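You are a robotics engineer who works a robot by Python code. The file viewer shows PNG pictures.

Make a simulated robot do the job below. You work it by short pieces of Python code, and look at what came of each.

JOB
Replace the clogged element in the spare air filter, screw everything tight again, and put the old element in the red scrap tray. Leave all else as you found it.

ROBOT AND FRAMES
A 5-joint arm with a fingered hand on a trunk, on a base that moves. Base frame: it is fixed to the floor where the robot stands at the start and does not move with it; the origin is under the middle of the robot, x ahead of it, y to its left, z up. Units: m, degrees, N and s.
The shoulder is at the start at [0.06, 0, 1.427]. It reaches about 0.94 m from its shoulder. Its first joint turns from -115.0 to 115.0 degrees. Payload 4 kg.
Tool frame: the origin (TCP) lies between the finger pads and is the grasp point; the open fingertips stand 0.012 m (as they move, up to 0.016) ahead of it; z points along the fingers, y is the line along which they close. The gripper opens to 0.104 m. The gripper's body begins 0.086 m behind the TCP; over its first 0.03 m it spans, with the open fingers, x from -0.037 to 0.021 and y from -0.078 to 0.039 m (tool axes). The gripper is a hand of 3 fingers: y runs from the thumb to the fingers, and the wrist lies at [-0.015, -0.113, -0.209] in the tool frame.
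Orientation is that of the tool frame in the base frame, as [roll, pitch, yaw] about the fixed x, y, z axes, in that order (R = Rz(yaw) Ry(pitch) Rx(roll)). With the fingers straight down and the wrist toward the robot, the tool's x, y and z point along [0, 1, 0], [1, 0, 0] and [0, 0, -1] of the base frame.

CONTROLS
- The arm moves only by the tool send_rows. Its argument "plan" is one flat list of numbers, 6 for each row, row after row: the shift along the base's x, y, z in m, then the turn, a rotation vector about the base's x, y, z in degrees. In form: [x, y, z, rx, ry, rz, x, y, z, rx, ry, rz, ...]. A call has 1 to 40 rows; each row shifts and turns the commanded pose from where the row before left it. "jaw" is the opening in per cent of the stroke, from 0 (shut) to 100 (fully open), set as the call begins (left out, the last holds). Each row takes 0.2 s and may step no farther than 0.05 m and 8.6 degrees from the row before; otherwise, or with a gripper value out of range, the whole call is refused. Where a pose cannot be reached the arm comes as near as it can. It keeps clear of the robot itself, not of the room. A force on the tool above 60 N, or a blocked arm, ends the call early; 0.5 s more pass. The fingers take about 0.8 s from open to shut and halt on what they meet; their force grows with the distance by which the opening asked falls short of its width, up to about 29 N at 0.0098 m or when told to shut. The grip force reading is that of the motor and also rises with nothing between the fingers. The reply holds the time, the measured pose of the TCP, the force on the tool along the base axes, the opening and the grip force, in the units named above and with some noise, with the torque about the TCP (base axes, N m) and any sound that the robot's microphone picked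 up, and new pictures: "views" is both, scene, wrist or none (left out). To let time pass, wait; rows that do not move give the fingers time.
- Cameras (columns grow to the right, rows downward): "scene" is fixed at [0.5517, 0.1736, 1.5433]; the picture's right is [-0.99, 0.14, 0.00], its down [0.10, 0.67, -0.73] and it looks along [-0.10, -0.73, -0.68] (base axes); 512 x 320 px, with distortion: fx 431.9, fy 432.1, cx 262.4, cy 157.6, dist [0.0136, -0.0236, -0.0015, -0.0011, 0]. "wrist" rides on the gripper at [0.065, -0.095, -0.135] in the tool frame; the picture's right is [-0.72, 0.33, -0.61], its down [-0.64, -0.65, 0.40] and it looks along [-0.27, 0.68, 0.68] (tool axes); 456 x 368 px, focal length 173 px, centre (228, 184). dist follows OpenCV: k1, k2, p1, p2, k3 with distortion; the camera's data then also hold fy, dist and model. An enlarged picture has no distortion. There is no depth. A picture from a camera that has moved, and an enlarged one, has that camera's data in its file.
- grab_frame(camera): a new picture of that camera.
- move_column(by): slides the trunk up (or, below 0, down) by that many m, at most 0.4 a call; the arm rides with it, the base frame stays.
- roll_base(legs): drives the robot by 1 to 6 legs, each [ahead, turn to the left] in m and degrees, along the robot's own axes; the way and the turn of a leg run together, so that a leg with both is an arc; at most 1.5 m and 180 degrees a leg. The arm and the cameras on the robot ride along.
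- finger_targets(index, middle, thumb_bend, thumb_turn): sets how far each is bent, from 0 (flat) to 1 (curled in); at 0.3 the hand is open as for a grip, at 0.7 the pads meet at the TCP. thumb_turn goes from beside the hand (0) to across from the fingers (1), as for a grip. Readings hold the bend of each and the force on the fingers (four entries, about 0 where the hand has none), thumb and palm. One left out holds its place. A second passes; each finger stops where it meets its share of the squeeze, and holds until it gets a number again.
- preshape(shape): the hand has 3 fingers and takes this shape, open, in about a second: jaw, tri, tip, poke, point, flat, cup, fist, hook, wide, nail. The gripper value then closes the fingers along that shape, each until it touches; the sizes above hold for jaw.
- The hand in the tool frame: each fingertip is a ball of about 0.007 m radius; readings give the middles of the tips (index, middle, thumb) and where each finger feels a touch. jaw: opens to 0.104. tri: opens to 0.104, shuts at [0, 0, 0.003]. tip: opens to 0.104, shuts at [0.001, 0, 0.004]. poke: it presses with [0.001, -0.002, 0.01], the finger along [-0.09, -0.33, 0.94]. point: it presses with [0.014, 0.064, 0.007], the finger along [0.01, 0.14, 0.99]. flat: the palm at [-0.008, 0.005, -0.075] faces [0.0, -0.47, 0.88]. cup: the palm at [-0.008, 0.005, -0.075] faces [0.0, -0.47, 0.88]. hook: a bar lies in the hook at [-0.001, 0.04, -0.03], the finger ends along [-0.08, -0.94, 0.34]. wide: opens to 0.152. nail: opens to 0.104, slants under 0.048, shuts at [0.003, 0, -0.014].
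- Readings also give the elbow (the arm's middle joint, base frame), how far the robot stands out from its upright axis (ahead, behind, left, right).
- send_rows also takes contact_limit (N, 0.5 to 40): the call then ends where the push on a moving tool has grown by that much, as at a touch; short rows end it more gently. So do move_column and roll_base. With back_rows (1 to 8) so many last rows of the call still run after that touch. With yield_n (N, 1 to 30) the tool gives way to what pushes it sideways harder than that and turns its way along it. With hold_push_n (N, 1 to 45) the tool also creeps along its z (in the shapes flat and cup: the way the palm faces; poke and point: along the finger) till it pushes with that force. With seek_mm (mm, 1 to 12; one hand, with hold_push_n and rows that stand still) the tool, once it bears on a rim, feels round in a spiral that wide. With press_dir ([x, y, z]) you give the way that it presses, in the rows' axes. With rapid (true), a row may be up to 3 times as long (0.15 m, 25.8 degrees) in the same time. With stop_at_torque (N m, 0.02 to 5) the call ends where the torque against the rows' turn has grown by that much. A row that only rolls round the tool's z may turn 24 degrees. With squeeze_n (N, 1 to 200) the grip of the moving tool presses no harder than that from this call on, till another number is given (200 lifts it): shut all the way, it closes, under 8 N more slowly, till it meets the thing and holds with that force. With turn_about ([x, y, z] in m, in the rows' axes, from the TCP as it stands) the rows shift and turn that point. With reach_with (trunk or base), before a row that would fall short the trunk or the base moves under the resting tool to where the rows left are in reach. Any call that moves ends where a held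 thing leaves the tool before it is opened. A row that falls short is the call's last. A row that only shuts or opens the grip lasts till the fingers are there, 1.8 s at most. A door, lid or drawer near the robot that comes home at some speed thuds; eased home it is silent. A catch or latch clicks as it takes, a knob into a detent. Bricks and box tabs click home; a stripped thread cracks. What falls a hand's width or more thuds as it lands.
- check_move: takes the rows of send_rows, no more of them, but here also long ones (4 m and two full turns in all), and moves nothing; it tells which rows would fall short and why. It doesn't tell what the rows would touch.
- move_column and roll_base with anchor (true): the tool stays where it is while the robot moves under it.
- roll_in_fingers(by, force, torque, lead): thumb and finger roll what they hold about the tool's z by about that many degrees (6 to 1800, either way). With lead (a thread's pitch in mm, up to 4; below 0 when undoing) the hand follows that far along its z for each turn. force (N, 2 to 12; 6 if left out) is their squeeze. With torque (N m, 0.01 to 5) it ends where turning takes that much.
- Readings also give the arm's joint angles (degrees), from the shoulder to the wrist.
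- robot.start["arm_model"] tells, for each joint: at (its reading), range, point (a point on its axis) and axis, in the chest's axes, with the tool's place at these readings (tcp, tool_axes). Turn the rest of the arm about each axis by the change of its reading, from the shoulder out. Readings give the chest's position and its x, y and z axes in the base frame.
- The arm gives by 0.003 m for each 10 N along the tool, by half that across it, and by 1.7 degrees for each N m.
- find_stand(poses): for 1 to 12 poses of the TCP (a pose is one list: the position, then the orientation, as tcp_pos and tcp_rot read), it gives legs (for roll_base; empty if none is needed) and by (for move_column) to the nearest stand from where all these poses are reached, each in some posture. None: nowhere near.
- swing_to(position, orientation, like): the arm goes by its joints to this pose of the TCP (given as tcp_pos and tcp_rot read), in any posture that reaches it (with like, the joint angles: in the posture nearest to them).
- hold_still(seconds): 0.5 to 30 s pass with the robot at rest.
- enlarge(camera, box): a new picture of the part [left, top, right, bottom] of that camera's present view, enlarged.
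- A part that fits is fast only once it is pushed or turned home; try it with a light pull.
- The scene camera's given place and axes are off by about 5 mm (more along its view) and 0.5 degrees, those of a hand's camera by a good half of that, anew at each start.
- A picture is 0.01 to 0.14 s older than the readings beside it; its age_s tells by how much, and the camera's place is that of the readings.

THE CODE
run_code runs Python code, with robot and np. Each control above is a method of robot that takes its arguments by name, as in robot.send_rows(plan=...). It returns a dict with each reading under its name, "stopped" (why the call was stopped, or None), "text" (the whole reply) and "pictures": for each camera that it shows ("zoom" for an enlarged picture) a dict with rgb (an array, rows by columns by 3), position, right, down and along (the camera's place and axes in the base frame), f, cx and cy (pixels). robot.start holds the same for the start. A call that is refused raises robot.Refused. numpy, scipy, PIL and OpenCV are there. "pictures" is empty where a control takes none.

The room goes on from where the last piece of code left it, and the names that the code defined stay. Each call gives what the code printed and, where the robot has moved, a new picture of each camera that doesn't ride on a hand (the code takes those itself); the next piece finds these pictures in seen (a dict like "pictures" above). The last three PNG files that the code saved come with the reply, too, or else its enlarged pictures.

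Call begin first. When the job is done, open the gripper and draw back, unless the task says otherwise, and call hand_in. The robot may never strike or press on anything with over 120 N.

Request:
begin()

```text
The code runs in /workdir/runs/start0.
clock: 0.0
tcp_pos: [0.1856, -0.2548, 0.9551]
tcp_rot: [151.5, -2.4, 21.8]
wrist_force: [-0.3, 0.2, 0.3]
wrist_torque: [-0.02, -0.02, 0.0]
finger_gap: 0.1035
grip_force: 0.2
shape: jaw
bend: [0.3, 0.3, 0.3, 0.97]
finger forces: [0.0, 0.0, 0.1, 0.1, 0.0, 0.0]
fingertips: [[0.0055, 0.0586, 0.0035], [-0.0117, 0.0591, 0.0042], [-0.0001, -0.0595, 0.0019]]
joint angles: [67.2, 98.0, 0.0, 131.8, 0.0, -115.2, 2.5]
elbow: [0.1877, -0.304, 1.343]
trunk travel left (down, up): [-0.94, 0.05]
robot x, y, heading: [0.003, 0.0002, 0.1]
stands out: [0.286, 0.286, 0.326, 0.388]
chest position: [0.0002, -0.0008, 1.4276]
chest axes: [[1.0, 0.0, 0.0], [0.0, 1.0, 0.0], [0.0, 0.0, 1.0]]
at 0 s; pictures: scene
```

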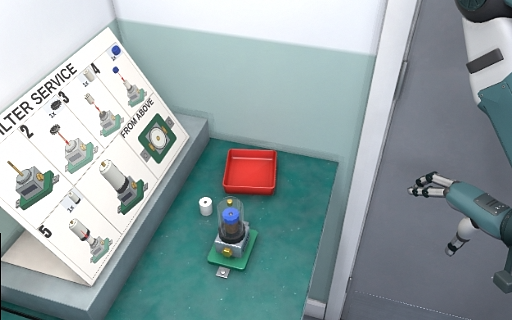

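```python
from PIL import Image
import cv2
print(robot.start.keys())
print(robot.start['arm_model'])
for k,v in robot.start['pictures'].items(): print(k,{a:b for a,b in v.items() if a!='rgb'})
def save(p,name,s=1):
    im=Image.fromarray(p['rgb'] if isinstance(p,dict) else p)
    if s!=1: im=im.resize((int(im.width*s),int(im.height*s)),Image.LANCZOS)
    im.save(name)
r=robot.enlarge(camera='scene',box=[0,20,200,290]); save(r['pictures']['zoom'],'a.png',1); print(r['pictures']['zoom']['rgb'].shape)
r=robot.enlarge(camera='scene',box=[180,180,290,290]); save(r['pictures']['zoom'],'b.png',1)
r=robot.grab_frame(camera='wrist'); save(r['pictures']['wrist'],'c.png',2)
print(r['text'])
```

```text
dict_keys(['stopped', 'text', 'clock', 'tcp_pos', 'tcp_rot', 'wrist_force', 'wrist_torque', 'finger_gap', 'grip_force', 'shape', 'bend', 'finger forces', 'fingertips', 'joint angles', 'elbow', 'trunk travel left (down, up)', 'robot x, y, heading', 'stands out', 'chest position', 'chest axes', 'pictures', 'arm_model'])
{'at': [67.19, 97.96, 0.0, 131.76, 0.0, -115.17, 2.51], 'range': [[-112.0, 112.0], [-18.0, 155.0], [0.0, 0.0], [2.0, 147.0], [0.0, 0.0], [-115.0, 115.0], [-172.0, 172.0]], 'point': [[0.06, 0.0, -0.0999], [0.06, 0.0, 0.0001], [0.0991, -0.0929, -0.014], [0.1883, -0.305, -0.084], [0.1641, -0.2475, -0.1858], [0.0928, -0.0779, -0.3417], [0.1175, -0.1366, -0.3708]], 'axis': [[0.0, 0.0, -1.0], [0.9218, 0.3877, 0.0], [0.0, 0.0, 0.0], [0.9218, 0.3877, 0.0], [0.0, 0.0, 0.0], [0.9218, 0.3877, 0.0], [0.3526, -0.8384, -0.4156]], 'slides': [False, False, False, False, False, False, False], 'tcp': [0.1855, -0.2555, -0.471], 'tool_axes': [[0.928, 0.3705, 0.0398], [0.3085, -0.8238, 0.4756], [0.209, -0.4291, -0.8788]]}
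scene {'position': array([0.5517, 0.1736, 1.5433]), 'right': array([-0.9898,  0.1423,  0.    ]), 'down': array([ 0.0967,  0.6724, -0.7339]), 'along': array([-0.1044, -0.7264, -0.6793]), 'f': 431.9, 'cx': 262.4, 'cy': 157.6, 'fy': 432.1, 'dist': array([ 0.0136, -0.0236, -0.0015, -0.0011,  0.    ]), 'model': 'radial', 'age_s': 0.017}
wrist {'position': array([ 0.1881, -0.0957,  1.0305]), 'right': array([-0.6939, -0.2726,  0.6664]), 'down': array([-0.7126,  0.1265, -0.6902]), 'along': array([ 0.1038, -0.9538, -0.2821]), 'f': 172.6, 'cx': 228.0, 'cy': 184.0, 'age_s': 0.035}
(320, 512, 3)
taken
at 0 s; pictures: a.png, b.png, c.png
```

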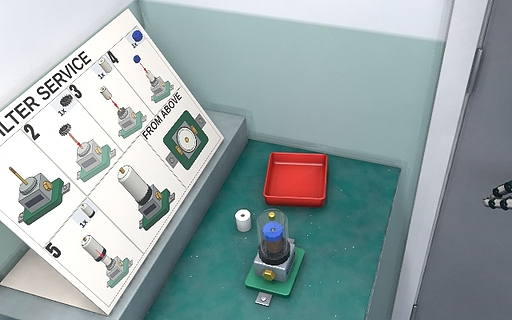

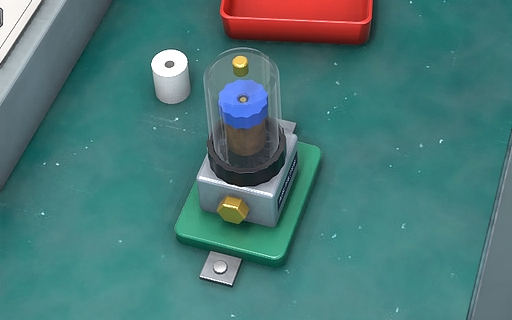

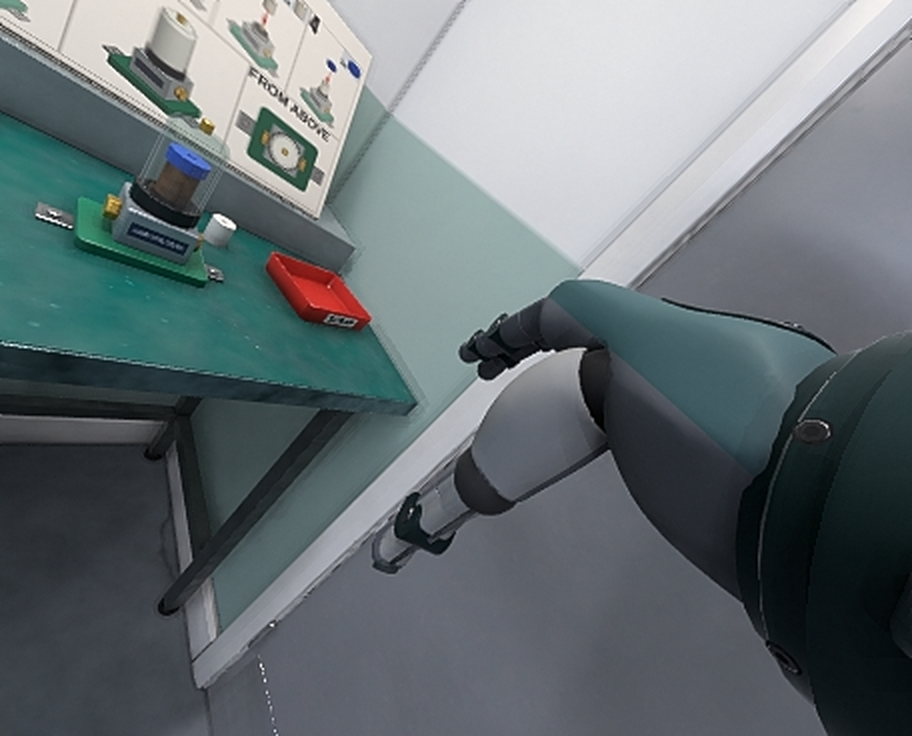

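```python
def zoom(cam,box,name=None,s=2):
    r=robot.enlarge(camera=cam,box=list(box)); p=r['pictures']['zoom']
    if name: save(p,name,s)
    return p
zoom('scene',[0,100,128,220],'a.png')
zoom('scene',[60,30,190,150],'b.png')
zoom('scene',[30,160,170,280],'c.png')
```

```text
at 0 s; pictures: a.png, b.png, c.png
```

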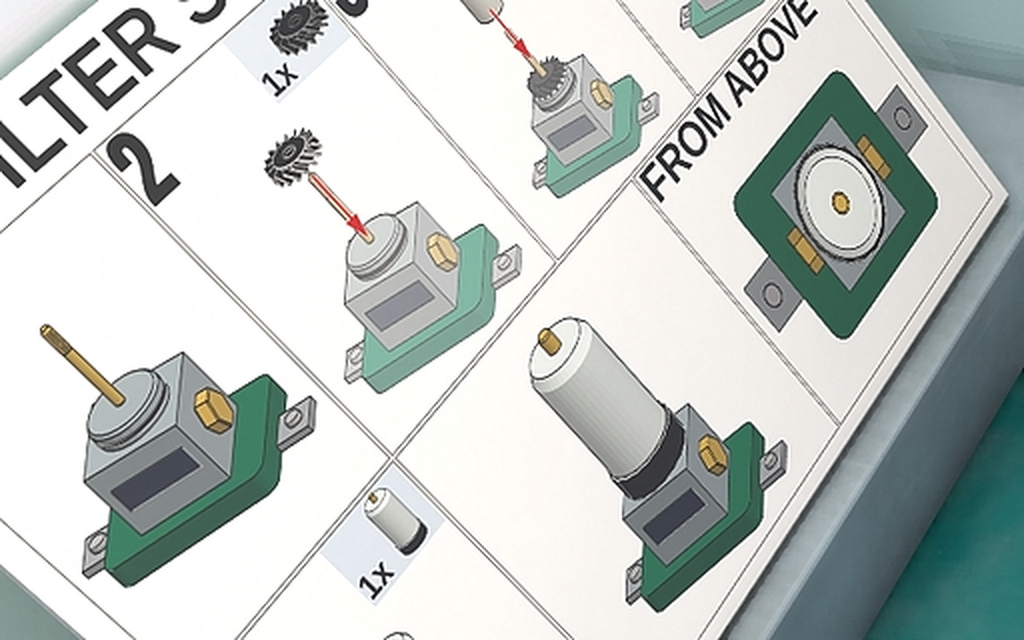

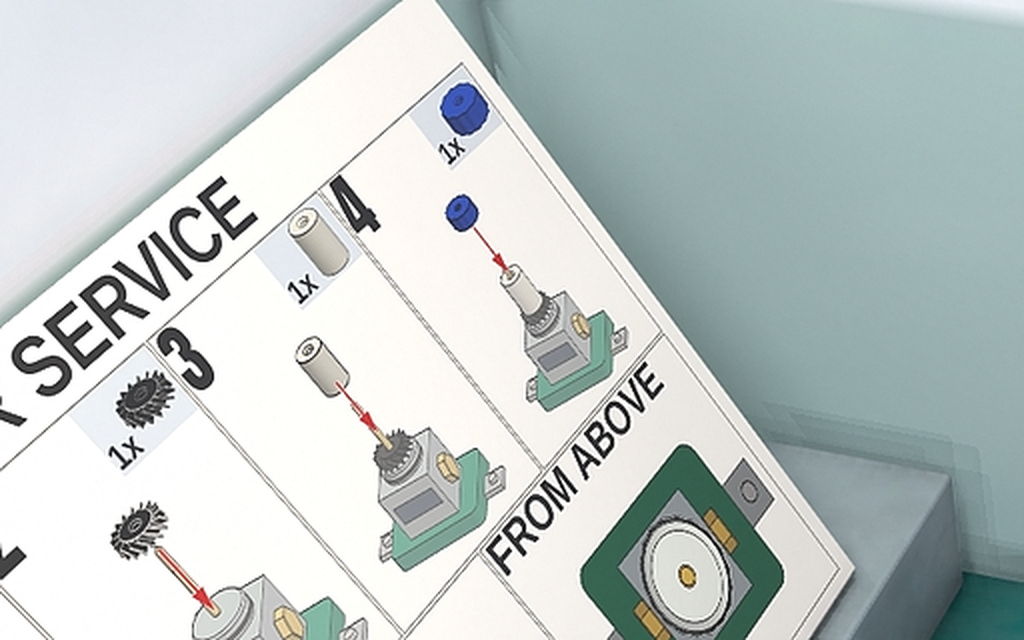

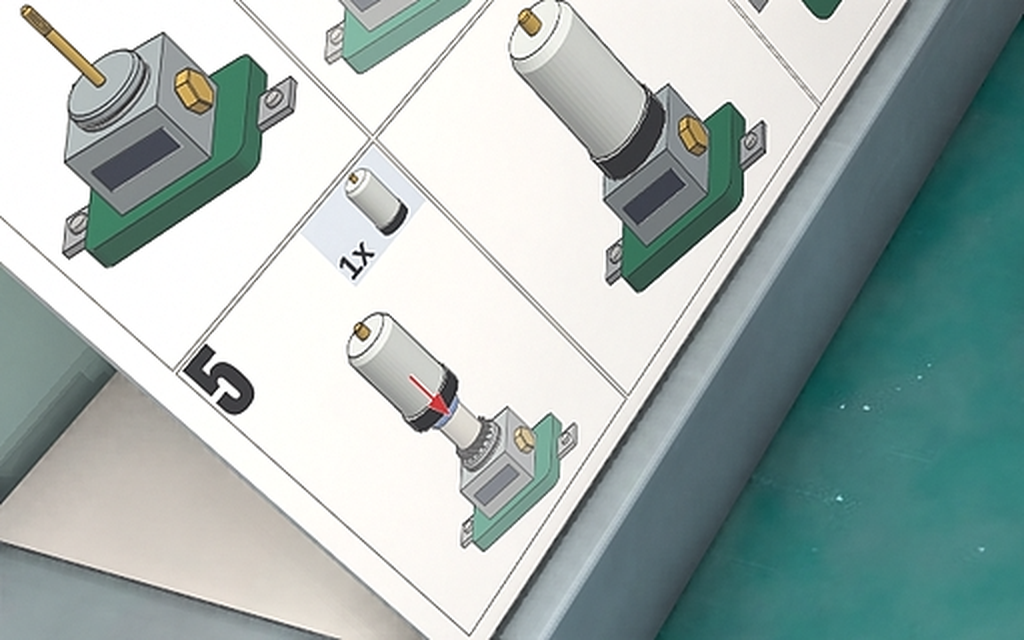

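```python
from scipy.spatial.transform import Rotation as Rot
np.set_printoptions(precision=4,suppress=True,linewidth=150)
def ray(p,u,v):
    if 'dist' in p and p.get('dist') is not None:
        K=np.array([[p['f'],0,p['cx']],[0,p.get('fy',p['f']),p['cy']],[0,0,1]])
        x,y=cv2.undistortPoints(np.array([[[u,v]]],float),K,np.array(p['dist']))[0,0]
    else:
        x=(u-p['cx'])/p['f']; y=(v-p['cy'])/p.get('fy',p['f'])
    d=x*np.array(p['right'])+y*np.array(p['down'])+np.array(p['along'])
    return np.array(p['position']),d/np.linalg.norm(d)
def proj(p,X):
    d=np.array(X)-p['position']; z=d@p['along']; x=d@p['right']/z; y=d@p['down']/z
    if p.get('dist') is not None:
        k1,k2,p1,p2,k3=p['dist']; r2=x*x+y*y; f=1+k1*r2+k2*r2**2+k3*r2**3
        x,y=x*f+2*p1*x*y+p2*(r2+2*x*x), y*f+p1*(r2+2*y*y)+2*p2*x*y
    return np.array([p['cx']+p['f']*x,p['cy']+p.get('fy',p['f'])*y])
def tri(rays):
    A=np.zeros((3,3));b=np.zeros(3)
    for o,d in rays:
        M=np.eye(3)-np.outer(d,d);A+=M;b+=M@o
    X=np.linalg.solve(A,b)
    return X,[round(float(np.linalg.norm(np.cross(X-o,d))),4) for o,d in rays]
def onz(p,u,v,z):
    o,d=ray(p,u,v); return o+d*(z-o[2])/d[2]
S1=zoom('scene',[180,180,290,290],'a.png')
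W1=zoom('wrist',[10,45,140,150],'b.png')
for p in (S1,W1): print({a:b for a,b in p.items() if a!='rgb'},p['rgb'].shape)
```

```text
{'position': array([0.5517, 0.1736, 1.5433]), 'right': array([-0.9898,  0.1423,  0.    ]), 'down': array([ 0.0967,  0.6724, -0.7339]), 'along': array([-0.1044, -0.7264, -0.6793]), 'f': 1256.2, 'cx': 335.4, 'cy': -65.2, 'age_s': 0.017} (320, 512, 3)
{'position': array([ 0.1881, -0.0957,  1.0305]), 'right': array([-0.6939, -0.2726,  0.6664]), 'down': array([-0.7126,  0.1265, -0.6902]), 'along': array([ 0.1038, -0.9538, -0.2821]), 'f': 605.1, 'cx': 764.2, 'cy': 487.2, 'age_s': 0.035} (368, 456, 3)
at 0 s; pictures: a.png, b.png
```

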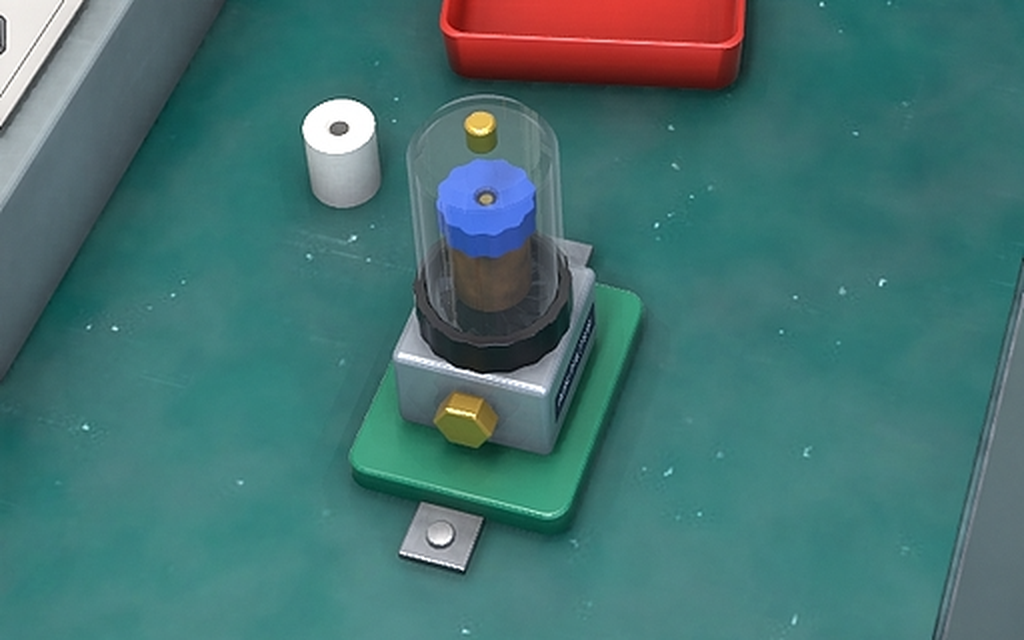

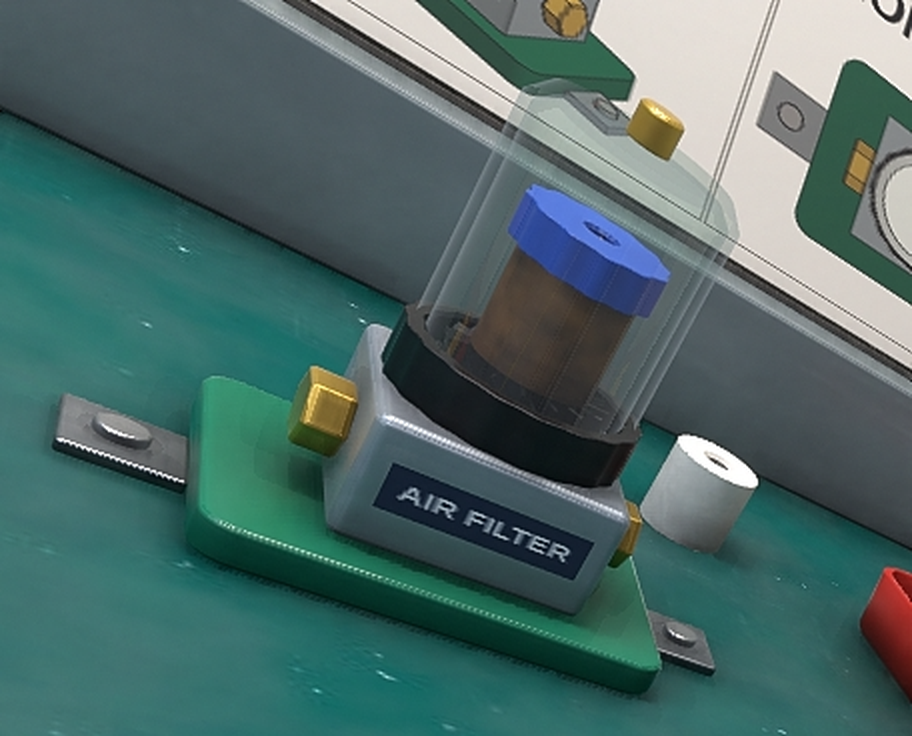

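```python
def T2(a,b): return tri([ray(S1,a[0]/2,a[1]/2),ray(W1,b[0]/2,b[1]/2)])
for n,a,b in [('drain top',(480,122),(661,113)),('nut top',(486,197),(602,233)),('new top',(340,128),(716,460)),('screw',(440,532),(122,428)),('tab corner',(466,570),(53,441))]:
    print(n,T2(a,b))
```

```text
drain top (array([ 0.5356, -0.3601,  0.9455]), [0.0016, 0.0016])
nut top (array([ 0.5354, -0.3601,  0.9097]), [0.0023, 0.0023])
new top (array([ 0.5846, -0.4676,  0.8311]), [0.0027, 0.0027])
screw (array([ 0.5617, -0.3046,  0.8039]), [0.0017, 0.0017])
tab corner (array([ 0.5542, -0.2906,  0.8009]), [0.0015, 0.0015])
at 0 s; pictures: none, as the robot has not moved
```

```python
SH=np.array([0.0602,-0.0008])
def Rm(rot): return Rot.from_euler('xyz',rot,degrees=True).as_matrix()
def eul(R): return Rot.from_matrix(R).as_euler('xyz',degrees=True)
def Rdown(p):
    d=np.array(p[:2])-SH; ph=np.arctan2(d[1],d[0])-np.arcsin(0.015/np.linalg.norm(d))
    return np.array([[-np.sin(ph),np.cos(ph),0],[np.cos(ph),np.sin(ph),0],[0,0,-1]]).T
last=robot.start
def show(r,full=False):
    global last
    last=r
    if full: print(r['text']); return
    print('t',r['clock'],'p',r['tcp_pos'],'rot',r['tcp_rot'],'F',r['wrist_force'],'T',r['wrist_torque'],'gap',r['finger_gap'],'gf',r['grip_force'],'ff',r['finger forces'],'stop',r['stopped'])
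    std=('clock','tcp_pos','tcp_rot','wrist_force','wrist_torque','finger_gap','grip_force','shape','bend','finger forces','fingertips','joint angles','elbow','trunk travel','robot x','stands out','chest ')
    for l in r['text'].split('\n'):
        if l.strip() and not l.startswith(std): print('   >',l)
def rows_to(p0,R0,p1,R1,step=0.03,astep=6):
    p0=np.array(p0);p1=np.array(p1)
    rv=Rot.from_matrix(R1@R0.T).as_rotvec(degrees=True)
    n=int(max(1,np.ceil(np.linalg.norm(p1-p0)/step),np.ceil(np.linalg.norm(rv)/astep)))
    return [list((p1-p0)/n)+list(rv/n)]*n
def flat(rows): return [float(x) for r in rows for x in r]
Sc=robot.start['pictures']['scene']
for n,uv in [('table front far',(337,162)),('front near',(303,320)),('ledge foot far',(209,140)),('ledge foot near',(105,318)),('tray c',(250,178))]:
    print(n,onz(Sc,*uv,0.798))
for n,uv in [('tray',(226,150)),('tray',(277,151)),('tray',(276,187)),('tray',(222,186))]: print(n,onz(Sc,*uv,0.825))
p1=np.array([0.50,-0.33,1.05])
rows=rows_to(last['tcp_pos'],Rm(last['tcp_rot']),[0.25,-0.27,1.05],Rdown([0.25,-0.27]))+rows_to([0.25,-0.27,1.05],Rdown([0.25,-0.27]),p1,Rdown(p1))
print(len(rows)); print(robot.check_move(plan=flat(rows))['text'])
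```

```text
table front far [ 0.2539 -0.5805  0.798 ]
front near [ 0.4259 -0.1854  0.798 ]
ledge foot far [ 0.5677 -0.7116  0.798 ]
ledge foot near [ 0.7799 -0.2405  0.798 ]
tray c [ 0.4771 -0.5558  0.798 ]
tray [ 0.5272 -0.635   0.825 ]
tray [ 0.4019 -0.6133  0.825 ]
tray [ 0.4246 -0.4924  0.825 ]
tray [ 0.5463 -0.5131  0.825 ]
15
every row is in reach
fingertips at the last pose, as now bent (base frame): [[0.549, -0.362, 1.048], [0.539, -0.376, 1.047], [0.454, -0.294, 1.049]]
at 0 s; pictures: scene
```

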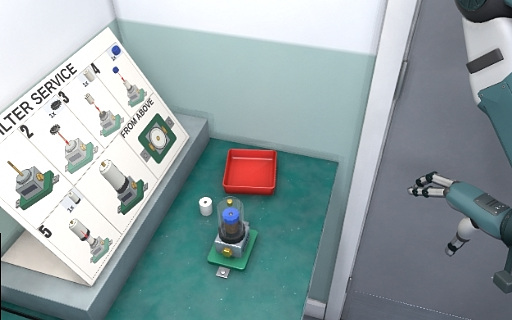

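```python
p1=np.array([0.46,-0.305,1.02])
rows=rows_to(last['tcp_pos'],Rm(last['tcp_rot']),[0.25,-0.27,1.03],Rdown([0.25,-0.27]))+rows_to([0.25,-0.27,1.03],Rdown([0.25,-0.27]),p1,Rdown(p1))
r=robot.send_rows(plan=flat(rows),views='wrist'); show(r,True)
print(eul(Rdown(p1)))
save(r['pictures']['wrist'],'a.png',2)
```

```text
clock: 3.2
tcp_pos: [0.4603, -0.305, 1.0188]
tcp_rot: [-179.6, 0.2, 51.3]
wrist_force: [0.2, 0.4, 0.5]
wrist_torque: [-0.02, 0.02, -0.02]
finger_gap: 0.1035
grip_force: 0.1
shape: jaw
bend: [0.3, 0.3, 0.3, 0.97]
finger forces: [0.0, 0.0, 0.0, 0.0, 0.0, 0.0]
fingertips: [[0.0055, 0.0586, 0.0035], [-0.0117, 0.0591, 0.0042], [-0.0001, -0.0595, 0.0019]]
joint angles: [39.0, 57.8, 0.0, 114.5, 0.0, -28.8, -0.4]
elbow: [0.2981, -0.1921, 1.5771]
joints allow a turn about the tool's z of: [0.0, 0.0]
trunk travel left (down, up): [-0.94, 0.05]
robot x, y, heading: [0.003, 0.0002, 0.1]
stands out: [0.522, 0.286, 0.326, 0.369]
chest position: [0.0007, -0.0007, 1.4276]
chest axes: [[1.0, 0.0, -0.0004], [0.0, 1.0, 0.0], [0.0004, 0.0, 1.0]]
[180.       0.      51.0222]
at 3 s; pictures: scene, a.png
```

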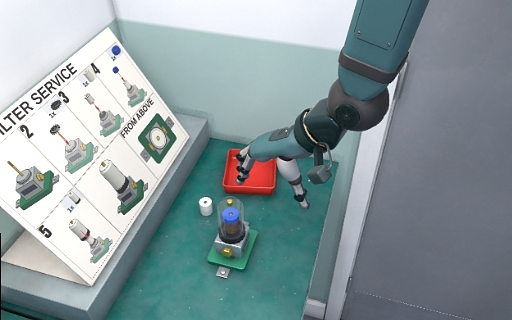

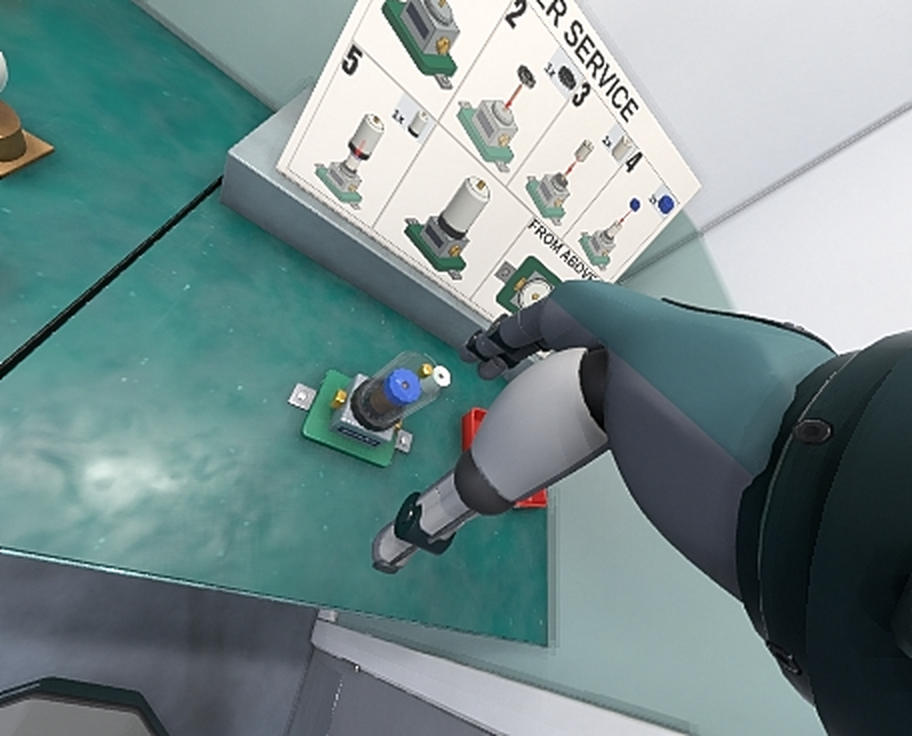

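```python
def goto(p,R=None,step=0.03,astep=6,**kw):
    p=np.array(p,float)
    if R is None: R=Rdown(p)
    global cmdp,cmdR
    rows=rows_to(cmdp,cmdR,p,R,step,astep)
    r=robot.send_rows(plan=flat(rows),**kw); show(r)
    if r['stopped']: cmdp=np.array(r['tcp_pos']); cmdR=Rm(r['tcp_rot'])
    else: cmdp,cmdR=p,R
    return r
cmdp=p1.copy(); cmdR=Rdown(p1)
views=[]
def wz(X,half=40,name=None):
    w=robot.grab_frame(camera='wrist')['pictures']['wrist']
    u,v=proj(w,X)
    hw=half*456/368
    u=min(max(u,hw),456-hw); v=min(max(v,half),368-half)
    p=zoom('wrist',[round(u-hw),round(v-half),round(u+hw),round(v+half)],name)
    return p
V1=wz([0.535,-0.36,0.87],40,'a.png')
zoom('wrist',[0,0,124,100],'b.png')
zoom('wrist',[130,0,360,186],'c.png')
```

```text
at 3 s; pictures: a.png, b.png, c.png
```

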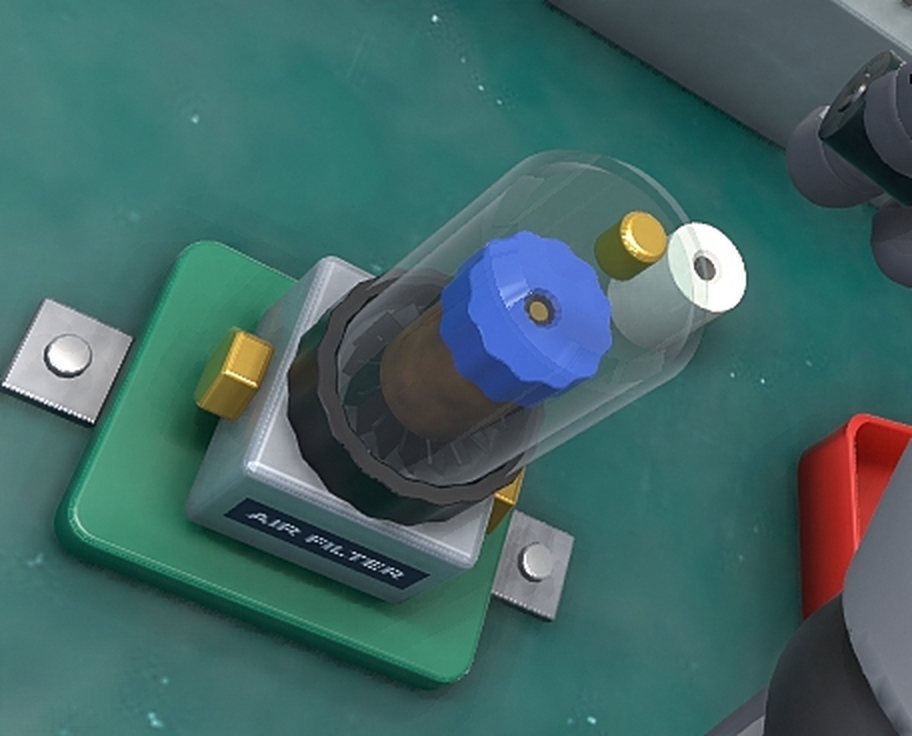

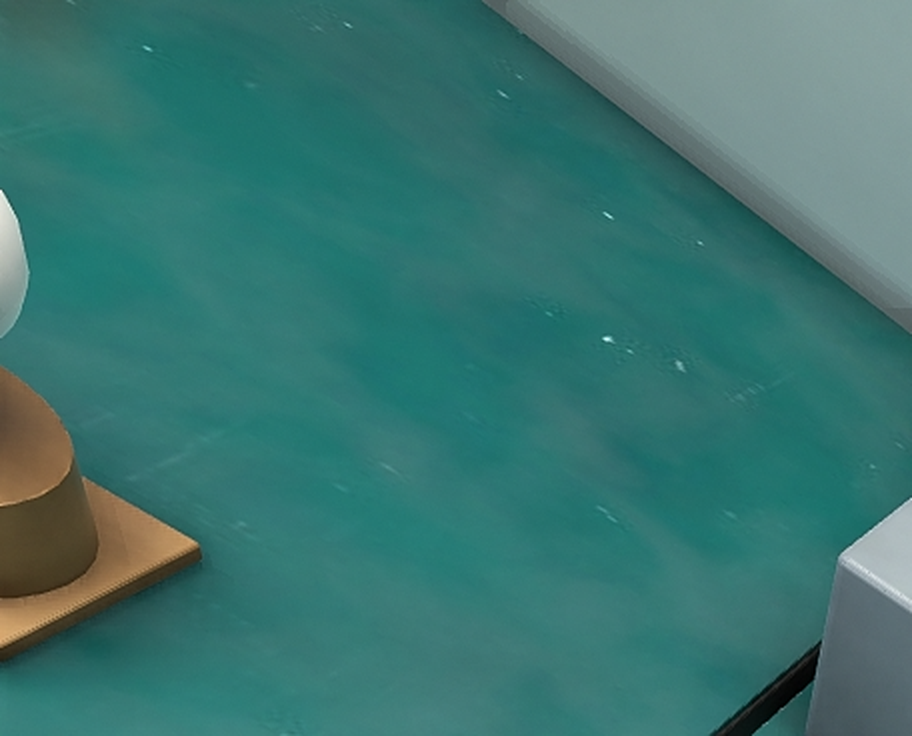

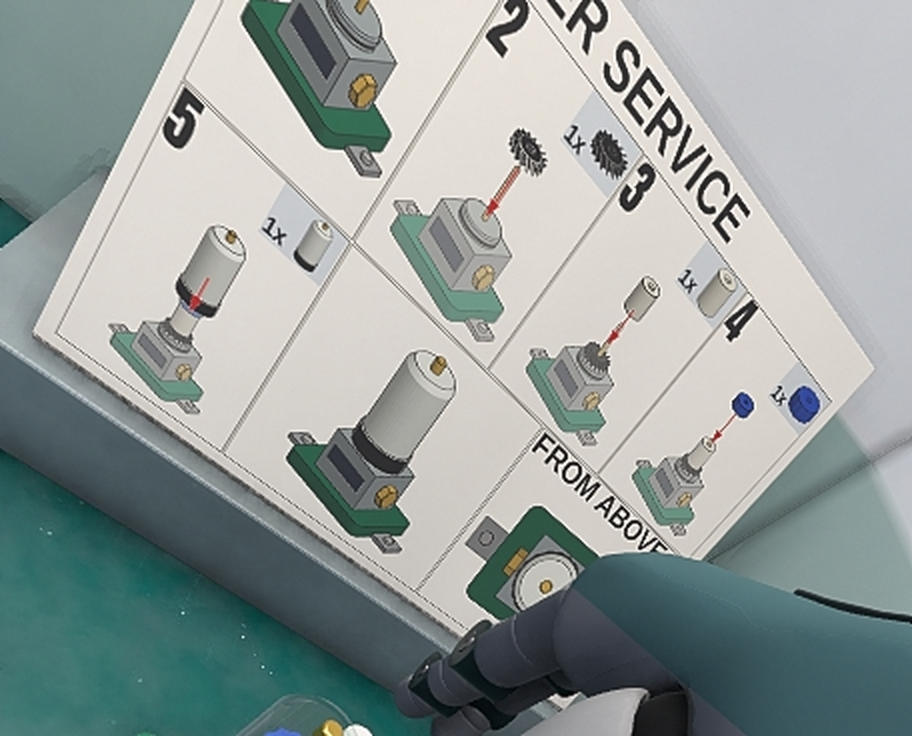

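```python
AX=np.array([0,0.602,0.7987]);AX/=np.linalg.norm(AX)
WR=np.array([-0.015,-0.113,-0.209])
R0=np.array([[0,1,0],[1,0,0],[0,0,-1.]]).T
def Rfe(p,pitch=0,roll=0):
    Rl=Rot.from_euler('y',pitch,degrees=True).as_matrix()@R0@Rot.from_rotvec(AX*roll,degrees=True).as_matrix()
    off=(Rl@WR)[1]
    d=np.array(p[:2])-SH; ph=np.arctan2(d[1],d[0])+np.arcsin(off/np.linalg.norm(d))
    return Rot.from_euler('z',ph).as_matrix()@Rl
print(np.abs(Rfe(p1)-Rdown(p1)).max())
def grabv(X,half=40,name=None):
    p=wz(X,half,name); h=robot.hold_still(seconds=0.5)
    p['tcp']=np.array(h['tcp_pos']);p['rot']=h['tcp_rot']; return p
C=np.array([0.535,-0.36,0.87])
V1['tcp']=np.array(last['tcp_pos']);V1['rot']=last['tcp_rot']
p=[0.42,-0.36,0.985]; goto(p); robot.hold_still(seconds=0.5); V2=grabv(C,45,'a.png')
p=[0.53,-0.36,1.0]; goto(p); robot.hold_still(seconds=0.5); V3=grabv(C,45,'b.png')
p=[0.51,-0.345,1.02]; goto(p,Rfe(p,20,-60)); robot.hold_still(seconds=0.5); V4=grabv(C,45,'c.png')
```

```text
1.1102230246251565e-16
t 4.2 p [0.4205, -0.3606, 0.9847] rot [-179.7, -0.1, 43.5] F [-0.3, 0.1, -0.7] T [0.06, 0.01, 0.02] gap 0.1035 gf 0.0 ff [0.0, 0.0, 0.0, 0.0, 0.0, 0.0] stop None
   > joints allow a turn about the tool's z of: [0.0, 0.0]
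t 6.5 p [0.5309, -0.3628, 1.0007] rot [-179.9, 0.0, 51.0] F [1.7, -0.8, 0.3] T [0.0, 0.02, 0.0] gap 0.1035 gf 0.0 ff [0.0, 0.1, 0.0, 0.0, 0.0, 0.0] stop None
   > joints allow a turn about the tool's z of: [0.0, 0.0]
t 10.3 p [0.5098, -0.3456, 1.0215] rot [-151.7, 14.8, 114.1] F [1.0, 0.0, -1.1] T [0.03, 0.03, 0.0] gap 0.1035 gf 0.1 ff [0.1, 0.0, 0.0, 0.0, 0.1, 0.0] stop None
   > joints allow a turn about the tool's z of: [0.0, 0.0]
at 11 s; pictures: scene, a.png, b.png, c.png
```

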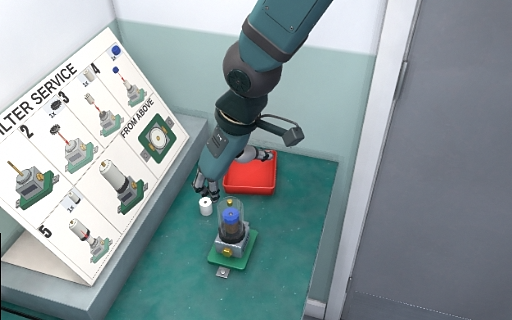

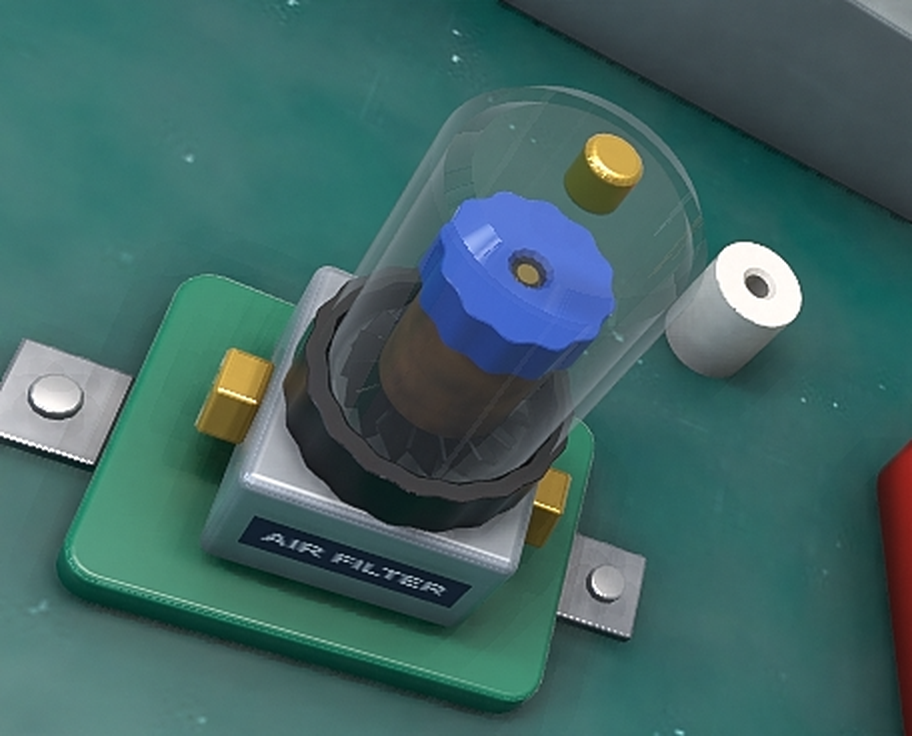

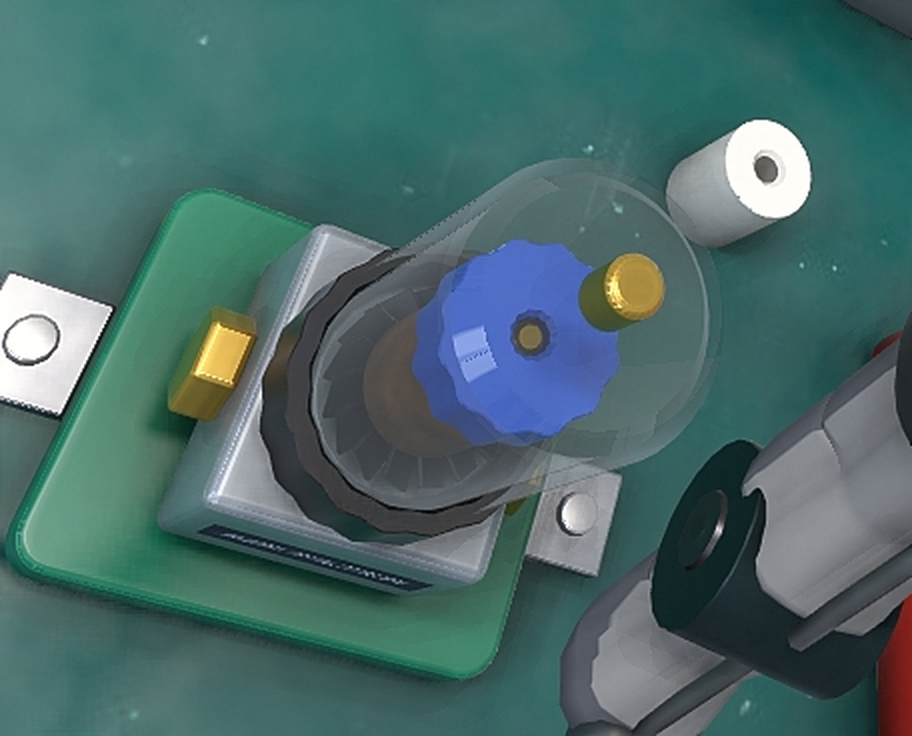

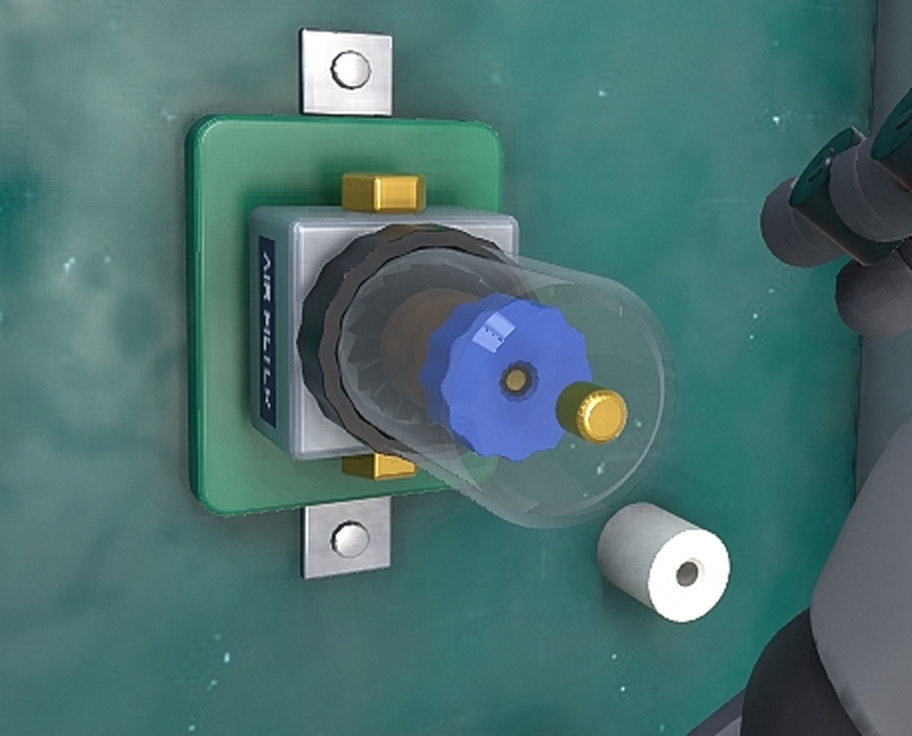

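```python
print(V3['tcp'],V2['tcp'],V4['tcp'])
p=[0.50,-0.34,1.03]; goto(p,Rfe(p,30,0)); robot.hold_still(seconds=0.5); V5=grabv(C,45,'a.png')
p=[0.49,-0.33,1.03]; goto(p,Rfe(p,10,45)); robot.hold_still(seconds=0.5); V6=grabv(C,45,'b.png')
p=[0.45,-0.31,0.98]; goto(p,Rfe(p,-15,0)); robot.hold_still(seconds=0.5); V7=grabv(C,45,'c.png')
```

```text
[ 0.5302 -0.3604  0.9994] [ 0.4202 -0.3598  0.9858] [ 0.5094 -0.3452  1.0216]
t 13.8 p [0.5, -0.34, 1.0304] rot [-150.2, 0.0, 50.9] F [-0.2, 0.0, 0.2] T [0.05, 0.0, -0.03] gap 0.1035 gf 0.0 ff [0.0, 0.0, 0.0, 0.1, 0.0, 0.0] stop None
   > joints allow a turn about the tool's z of: [0.0, 0.0]
t 17.1 p [0.4909, -0.3293, 1.0312] rot [-162.7, -18.7, 7.0] F [0.1, 0.8, -0.3] T [0.0, 0.01, 0.01] gap 0.1035 gf 0.0 ff [0.0, 0.0, 0.1, 0.0, 0.0, 0.0] stop None
   > joints allow a turn about the tool's z of: [0.0, 0.0]
t 19.1 p [0.4765, -0.326, 1.0169] rot [-172.3, -17.1, 21.0] F [-1.0, 0.7, -0.1] T [-0.03, 0.0, 0.02] gap 0.1035 gf 0.0 ff [0.1, 0.0, 0.1, 0.0, 0.1, 0.0] stop None
   > out of reach, approached as far as the arm can: row 3 (row 3: the arm can't take that pose from this posture; short by 0.004 m and 4.0 degrees)
   > joints allow a turn about the tool's z of: [0.0, 0.0]
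at 20 s; pictures: scene, a.png, b.png, c.png
```

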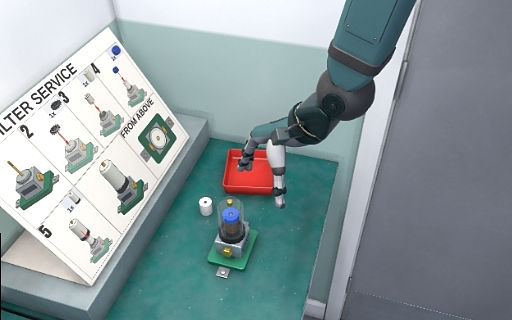

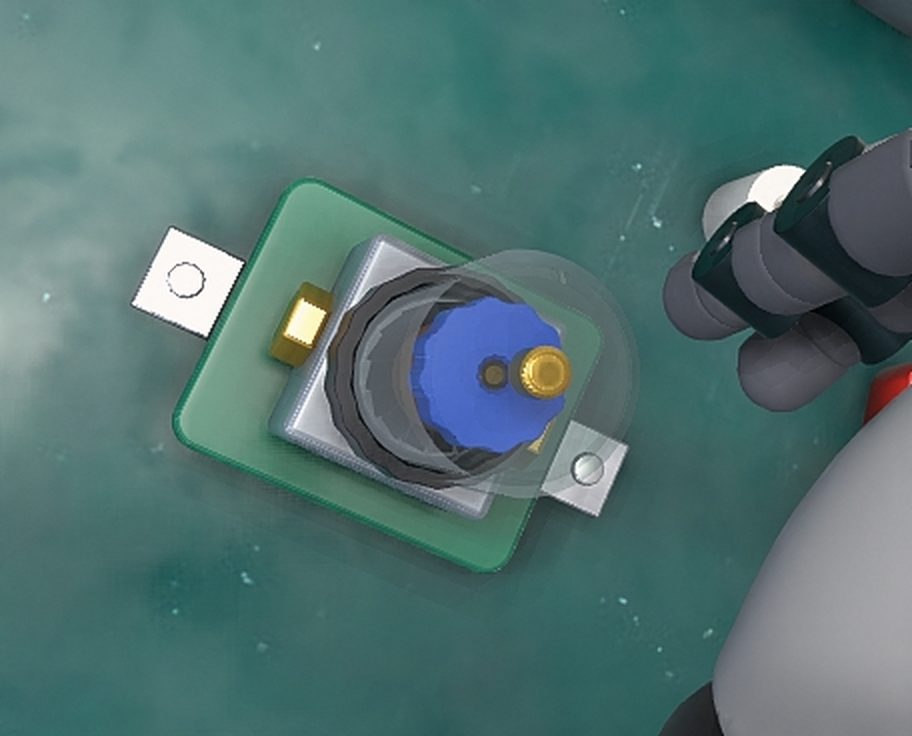

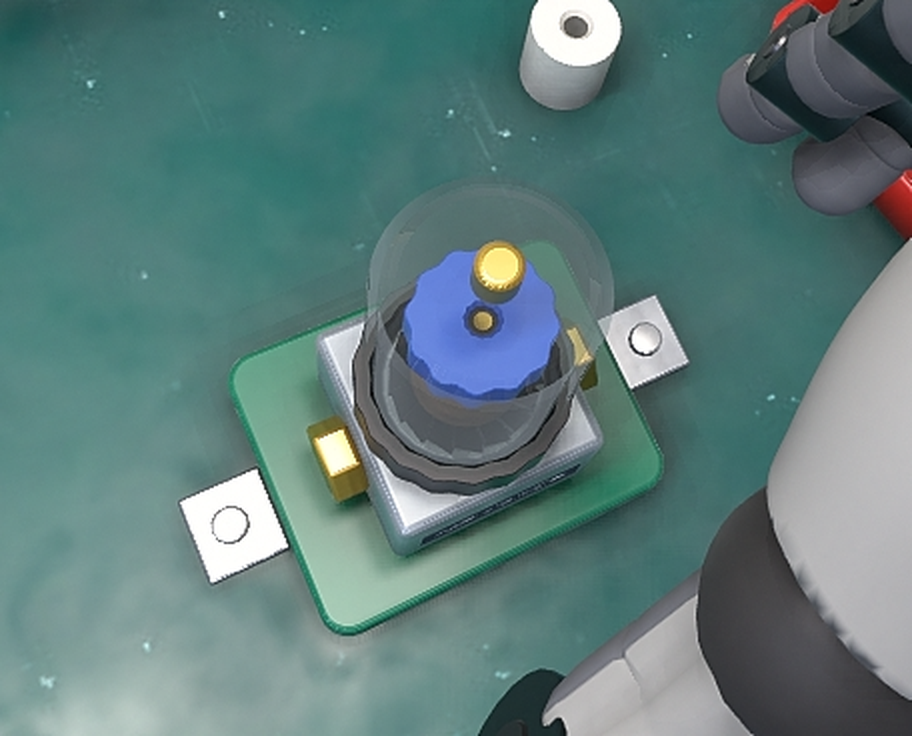

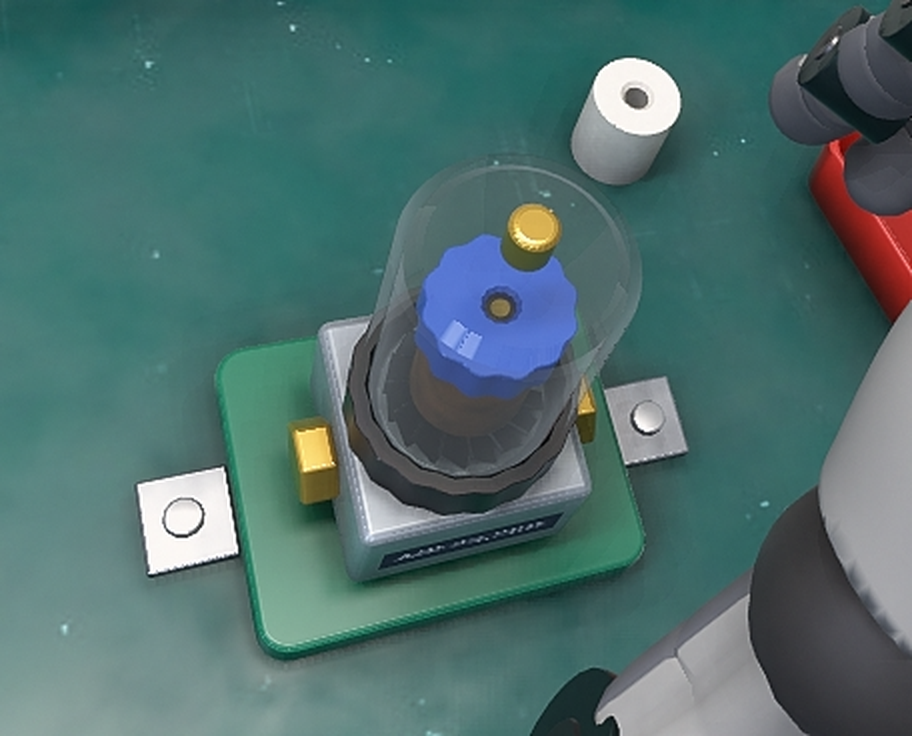

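```python
from scipy.optimize import least_squares
obs=[
(W1,dict(drain=(661,113),new=(716,460),s1=(122,426),s2=(681,632))),
(V1,dict(drain=(643,237),stud=(539,311),new=(707,265),s1=(69,355),s2=(536,562))),
(V2,dict(drain=(613,159),stud=(527,272),new=(758,284),s1=(56,395),s2=(607,582))),
(V3,dict(drain=(635,286),stud=(529,337),new=(768,168),s1=(33,339),s2=(578,513))),
(V4,dict(drain=(602,415),stud=(515,379),new=(689,573),s1=(352,69),s2=(351,539))),
(V5,dict(drain=(546,372),stud=(494,374),s1=(186,280),s2=(588,468))),
(V6,dict(drain=(499,265),stud=(483,321),new=(576,24),s1=(230,524),s2=(646,339))),
(V7,dict(drain=(534,227),stud=(500,307),new=(637,95),s1=(183,516),s2=(648,416))),
]
sobs=[(S1,dict(drain=(480,122),stud=(486,199),new=(340,127),s1=(440,532)))]
def corr(p,c):
    q=dict(p); M=np.array([p['right'],p['down'],p['along']]).T
    q['position']=np.array(p['position'])+M@c[:3]
    M2=M@Rot.from_rotvec(c[3:]).as_matrix()
    q['right'],q['down'],q['along']=M2.T
    return q
names=['drain','stud','new','s1','s2']
X0=np.array([tri([ray(p,o[n][0]/2,o[n][1]/2) for p,o in obs if n in o])[0] for n in names]);print(X0)
def res(x):
    cw=x[:6];cs=x[6:12];X=dict(zip(names,x[12:].reshape(-1,3)));out=[]
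    for L,c in ((obs,cw),(sobs,cs)):
        for p,o in L:
            q=corr(p,c)
            for n,uv in o.items():
                dist=(X[n]-q['position'])@q['along']
                out+=list((proj(q,X[n])-np.array(uv)/2)/q['f']*dist/0.0005)
    out+=list(cw[:3]/0.003)+list(cw[3:]/np.radians(0.3))+list(cs[:3]/0.005)+list(cs[3:]/np.radians(0.5))
    out+=list((X['drain'][:2]-X['stud'][:2])/0.0003)
    return np.array(out)
sol=least_squares(res,np.r_[np.zeros(12),X0.ravel()],x_scale=0.001)
cw=sol.x[:6];cs=sol.x[6:12];PX=dict(zip(names,sol.x[12:].reshape(-1,3)))
print(cw,cs);print(PX);print(np.round(sol.fun*0.5,1))
cov=np.linalg.inv(sol.jac.T@sol.jac);print(np.sqrt(np.diag(cov)))
```

```text
[[ 0.5327 -0.3579  0.9466]
 [ 0.5329 -0.3582  0.9094]
 [ 0.5825 -0.4664  0.8334]
 [ 0.5585 -0.3028  0.8074]
 [ 0.5075 -0.4149  0.8073]]
[ 0.0003  0.0022  0.0011 -0.0036 -0.0074 -0.0058] [ 0.0075  0.003  -0.0009  0.003  -0.0035 -0.006 ]
{'drain': array([ 0.531 , -0.3579,  0.9425]), 'stud': array([ 0.5309, -0.3578,  0.9059]), 'new': array([ 0.5817, -0.4669,  0.8268]), 's1': array([ 0.5561, -0.3016,  0.8025]), 's2': array([ 0.5052, -0.4145,  0.8023])}
[ 0.4 -0.6  0.3 -0.  -0.1 -0.3 -0.5 -0.4  0.9 -0.2  0.7 -0.3  0.5 -0.1  0.8 -0.4  1.  -0.3 -0.5  0.6 -0.4  0.6 -0.3  0.1 -0.4  0.5 -0.4  0.6  0.5
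 -0.8  0.9 -1.   0.4 -1.4  1.  -0.9  0.8 -1.1 -1.   0.9 -0.7  0.7 -0.5  0.7 -1.2  0.7 -1.   0.8 -0.2 -1.6 -0.1 -1.5  0.1 -1.7  0.2 -1.4  0.8  1.1
  0.6  0.9  0.6  1.   1.   0.8  0.8  0.8 -0.8  0.4 -1.   0.5 -1.1  0.5 -1.2  1.  -0.8  1.2  0.2  0.5  0.2 -0.2 -0.5 -0.1  0.2 -0.   0.1  0.4  0.2
 -0.3 -0.7 -0.6  0.7  0.3 -0.1  0.2 -0.2 -0.3  0.2 -0.1]
[0.0005 0.0006 0.0006 0.0016 0.0015 0.0014 0.003  0.003  0.0033 0.0035 0.0035 0.0042 0.0003 0.0003 0.0006 0.0003 0.0003 0.0007 0.0004 0.0006 0.0009
 0.0003 0.0003 0.0008 0.0003 0.0004 0.0007]
at 20 s; pictures: none, as the robot has not moved
```

```python
A=np.array([0.531,-0.3579])
def fixview(p,o):
    q0=corr(p,cw)
    def f(c):
        q=corr(q0,c)
        return np.r_[np.concatenate([(proj(q,PX[n])-np.array(uv)/2) for n,uv in o.items()]),c[:3]/0.0005*0.5,c[3:]/0.004*0.5]
    return corr(q0,least_squares(f,np.zeros(6),x_scale=0.001).x)
def overlay(q,circs,name,s=2,pts=()):
    im=np.array(Image.fromarray(q['rgb']).resize((q['rgb'].shape[1]*s,q['rgb'].shape[0]*s),Image.LANCZOS))
    for (c,z,rad) in circs:
        for t in np.linspace(0,2*np.pi,48,endpoint=False):
            u=(proj(q,[c[0]+rad*np.cos(t),c[1]+rad*np.sin(t),z]))*s
            cv2.circle(im,(int(round(u[0])),int(round(u[1]))),1,(255,0,0),-1)
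    for X in pts:
        u=proj(q,X)*s; cv2.drawMarker(im,(int(round(u[0])),int(round(u[1]))),(255,0,255),cv2.MARKER_CROSS,10,1)
    Image.fromarray(im).save(name)
qW=fixview(*obs[0]);q2=fixview(*obs[2])
N=PX['new'][:2]
circs=[(A,0.930,0.025),(A,0.908,0.017),(A,0.896,0.017),(A,0.862,0.028),(A,0.848,0.028),(N,0.827,0.0135),(N,0.797,0.0135)]
overlay(qW,circs,'a.png');overlay(q2,circs,'b.png')
```

```text
at 20 s; pictures: a.png, b.png
```

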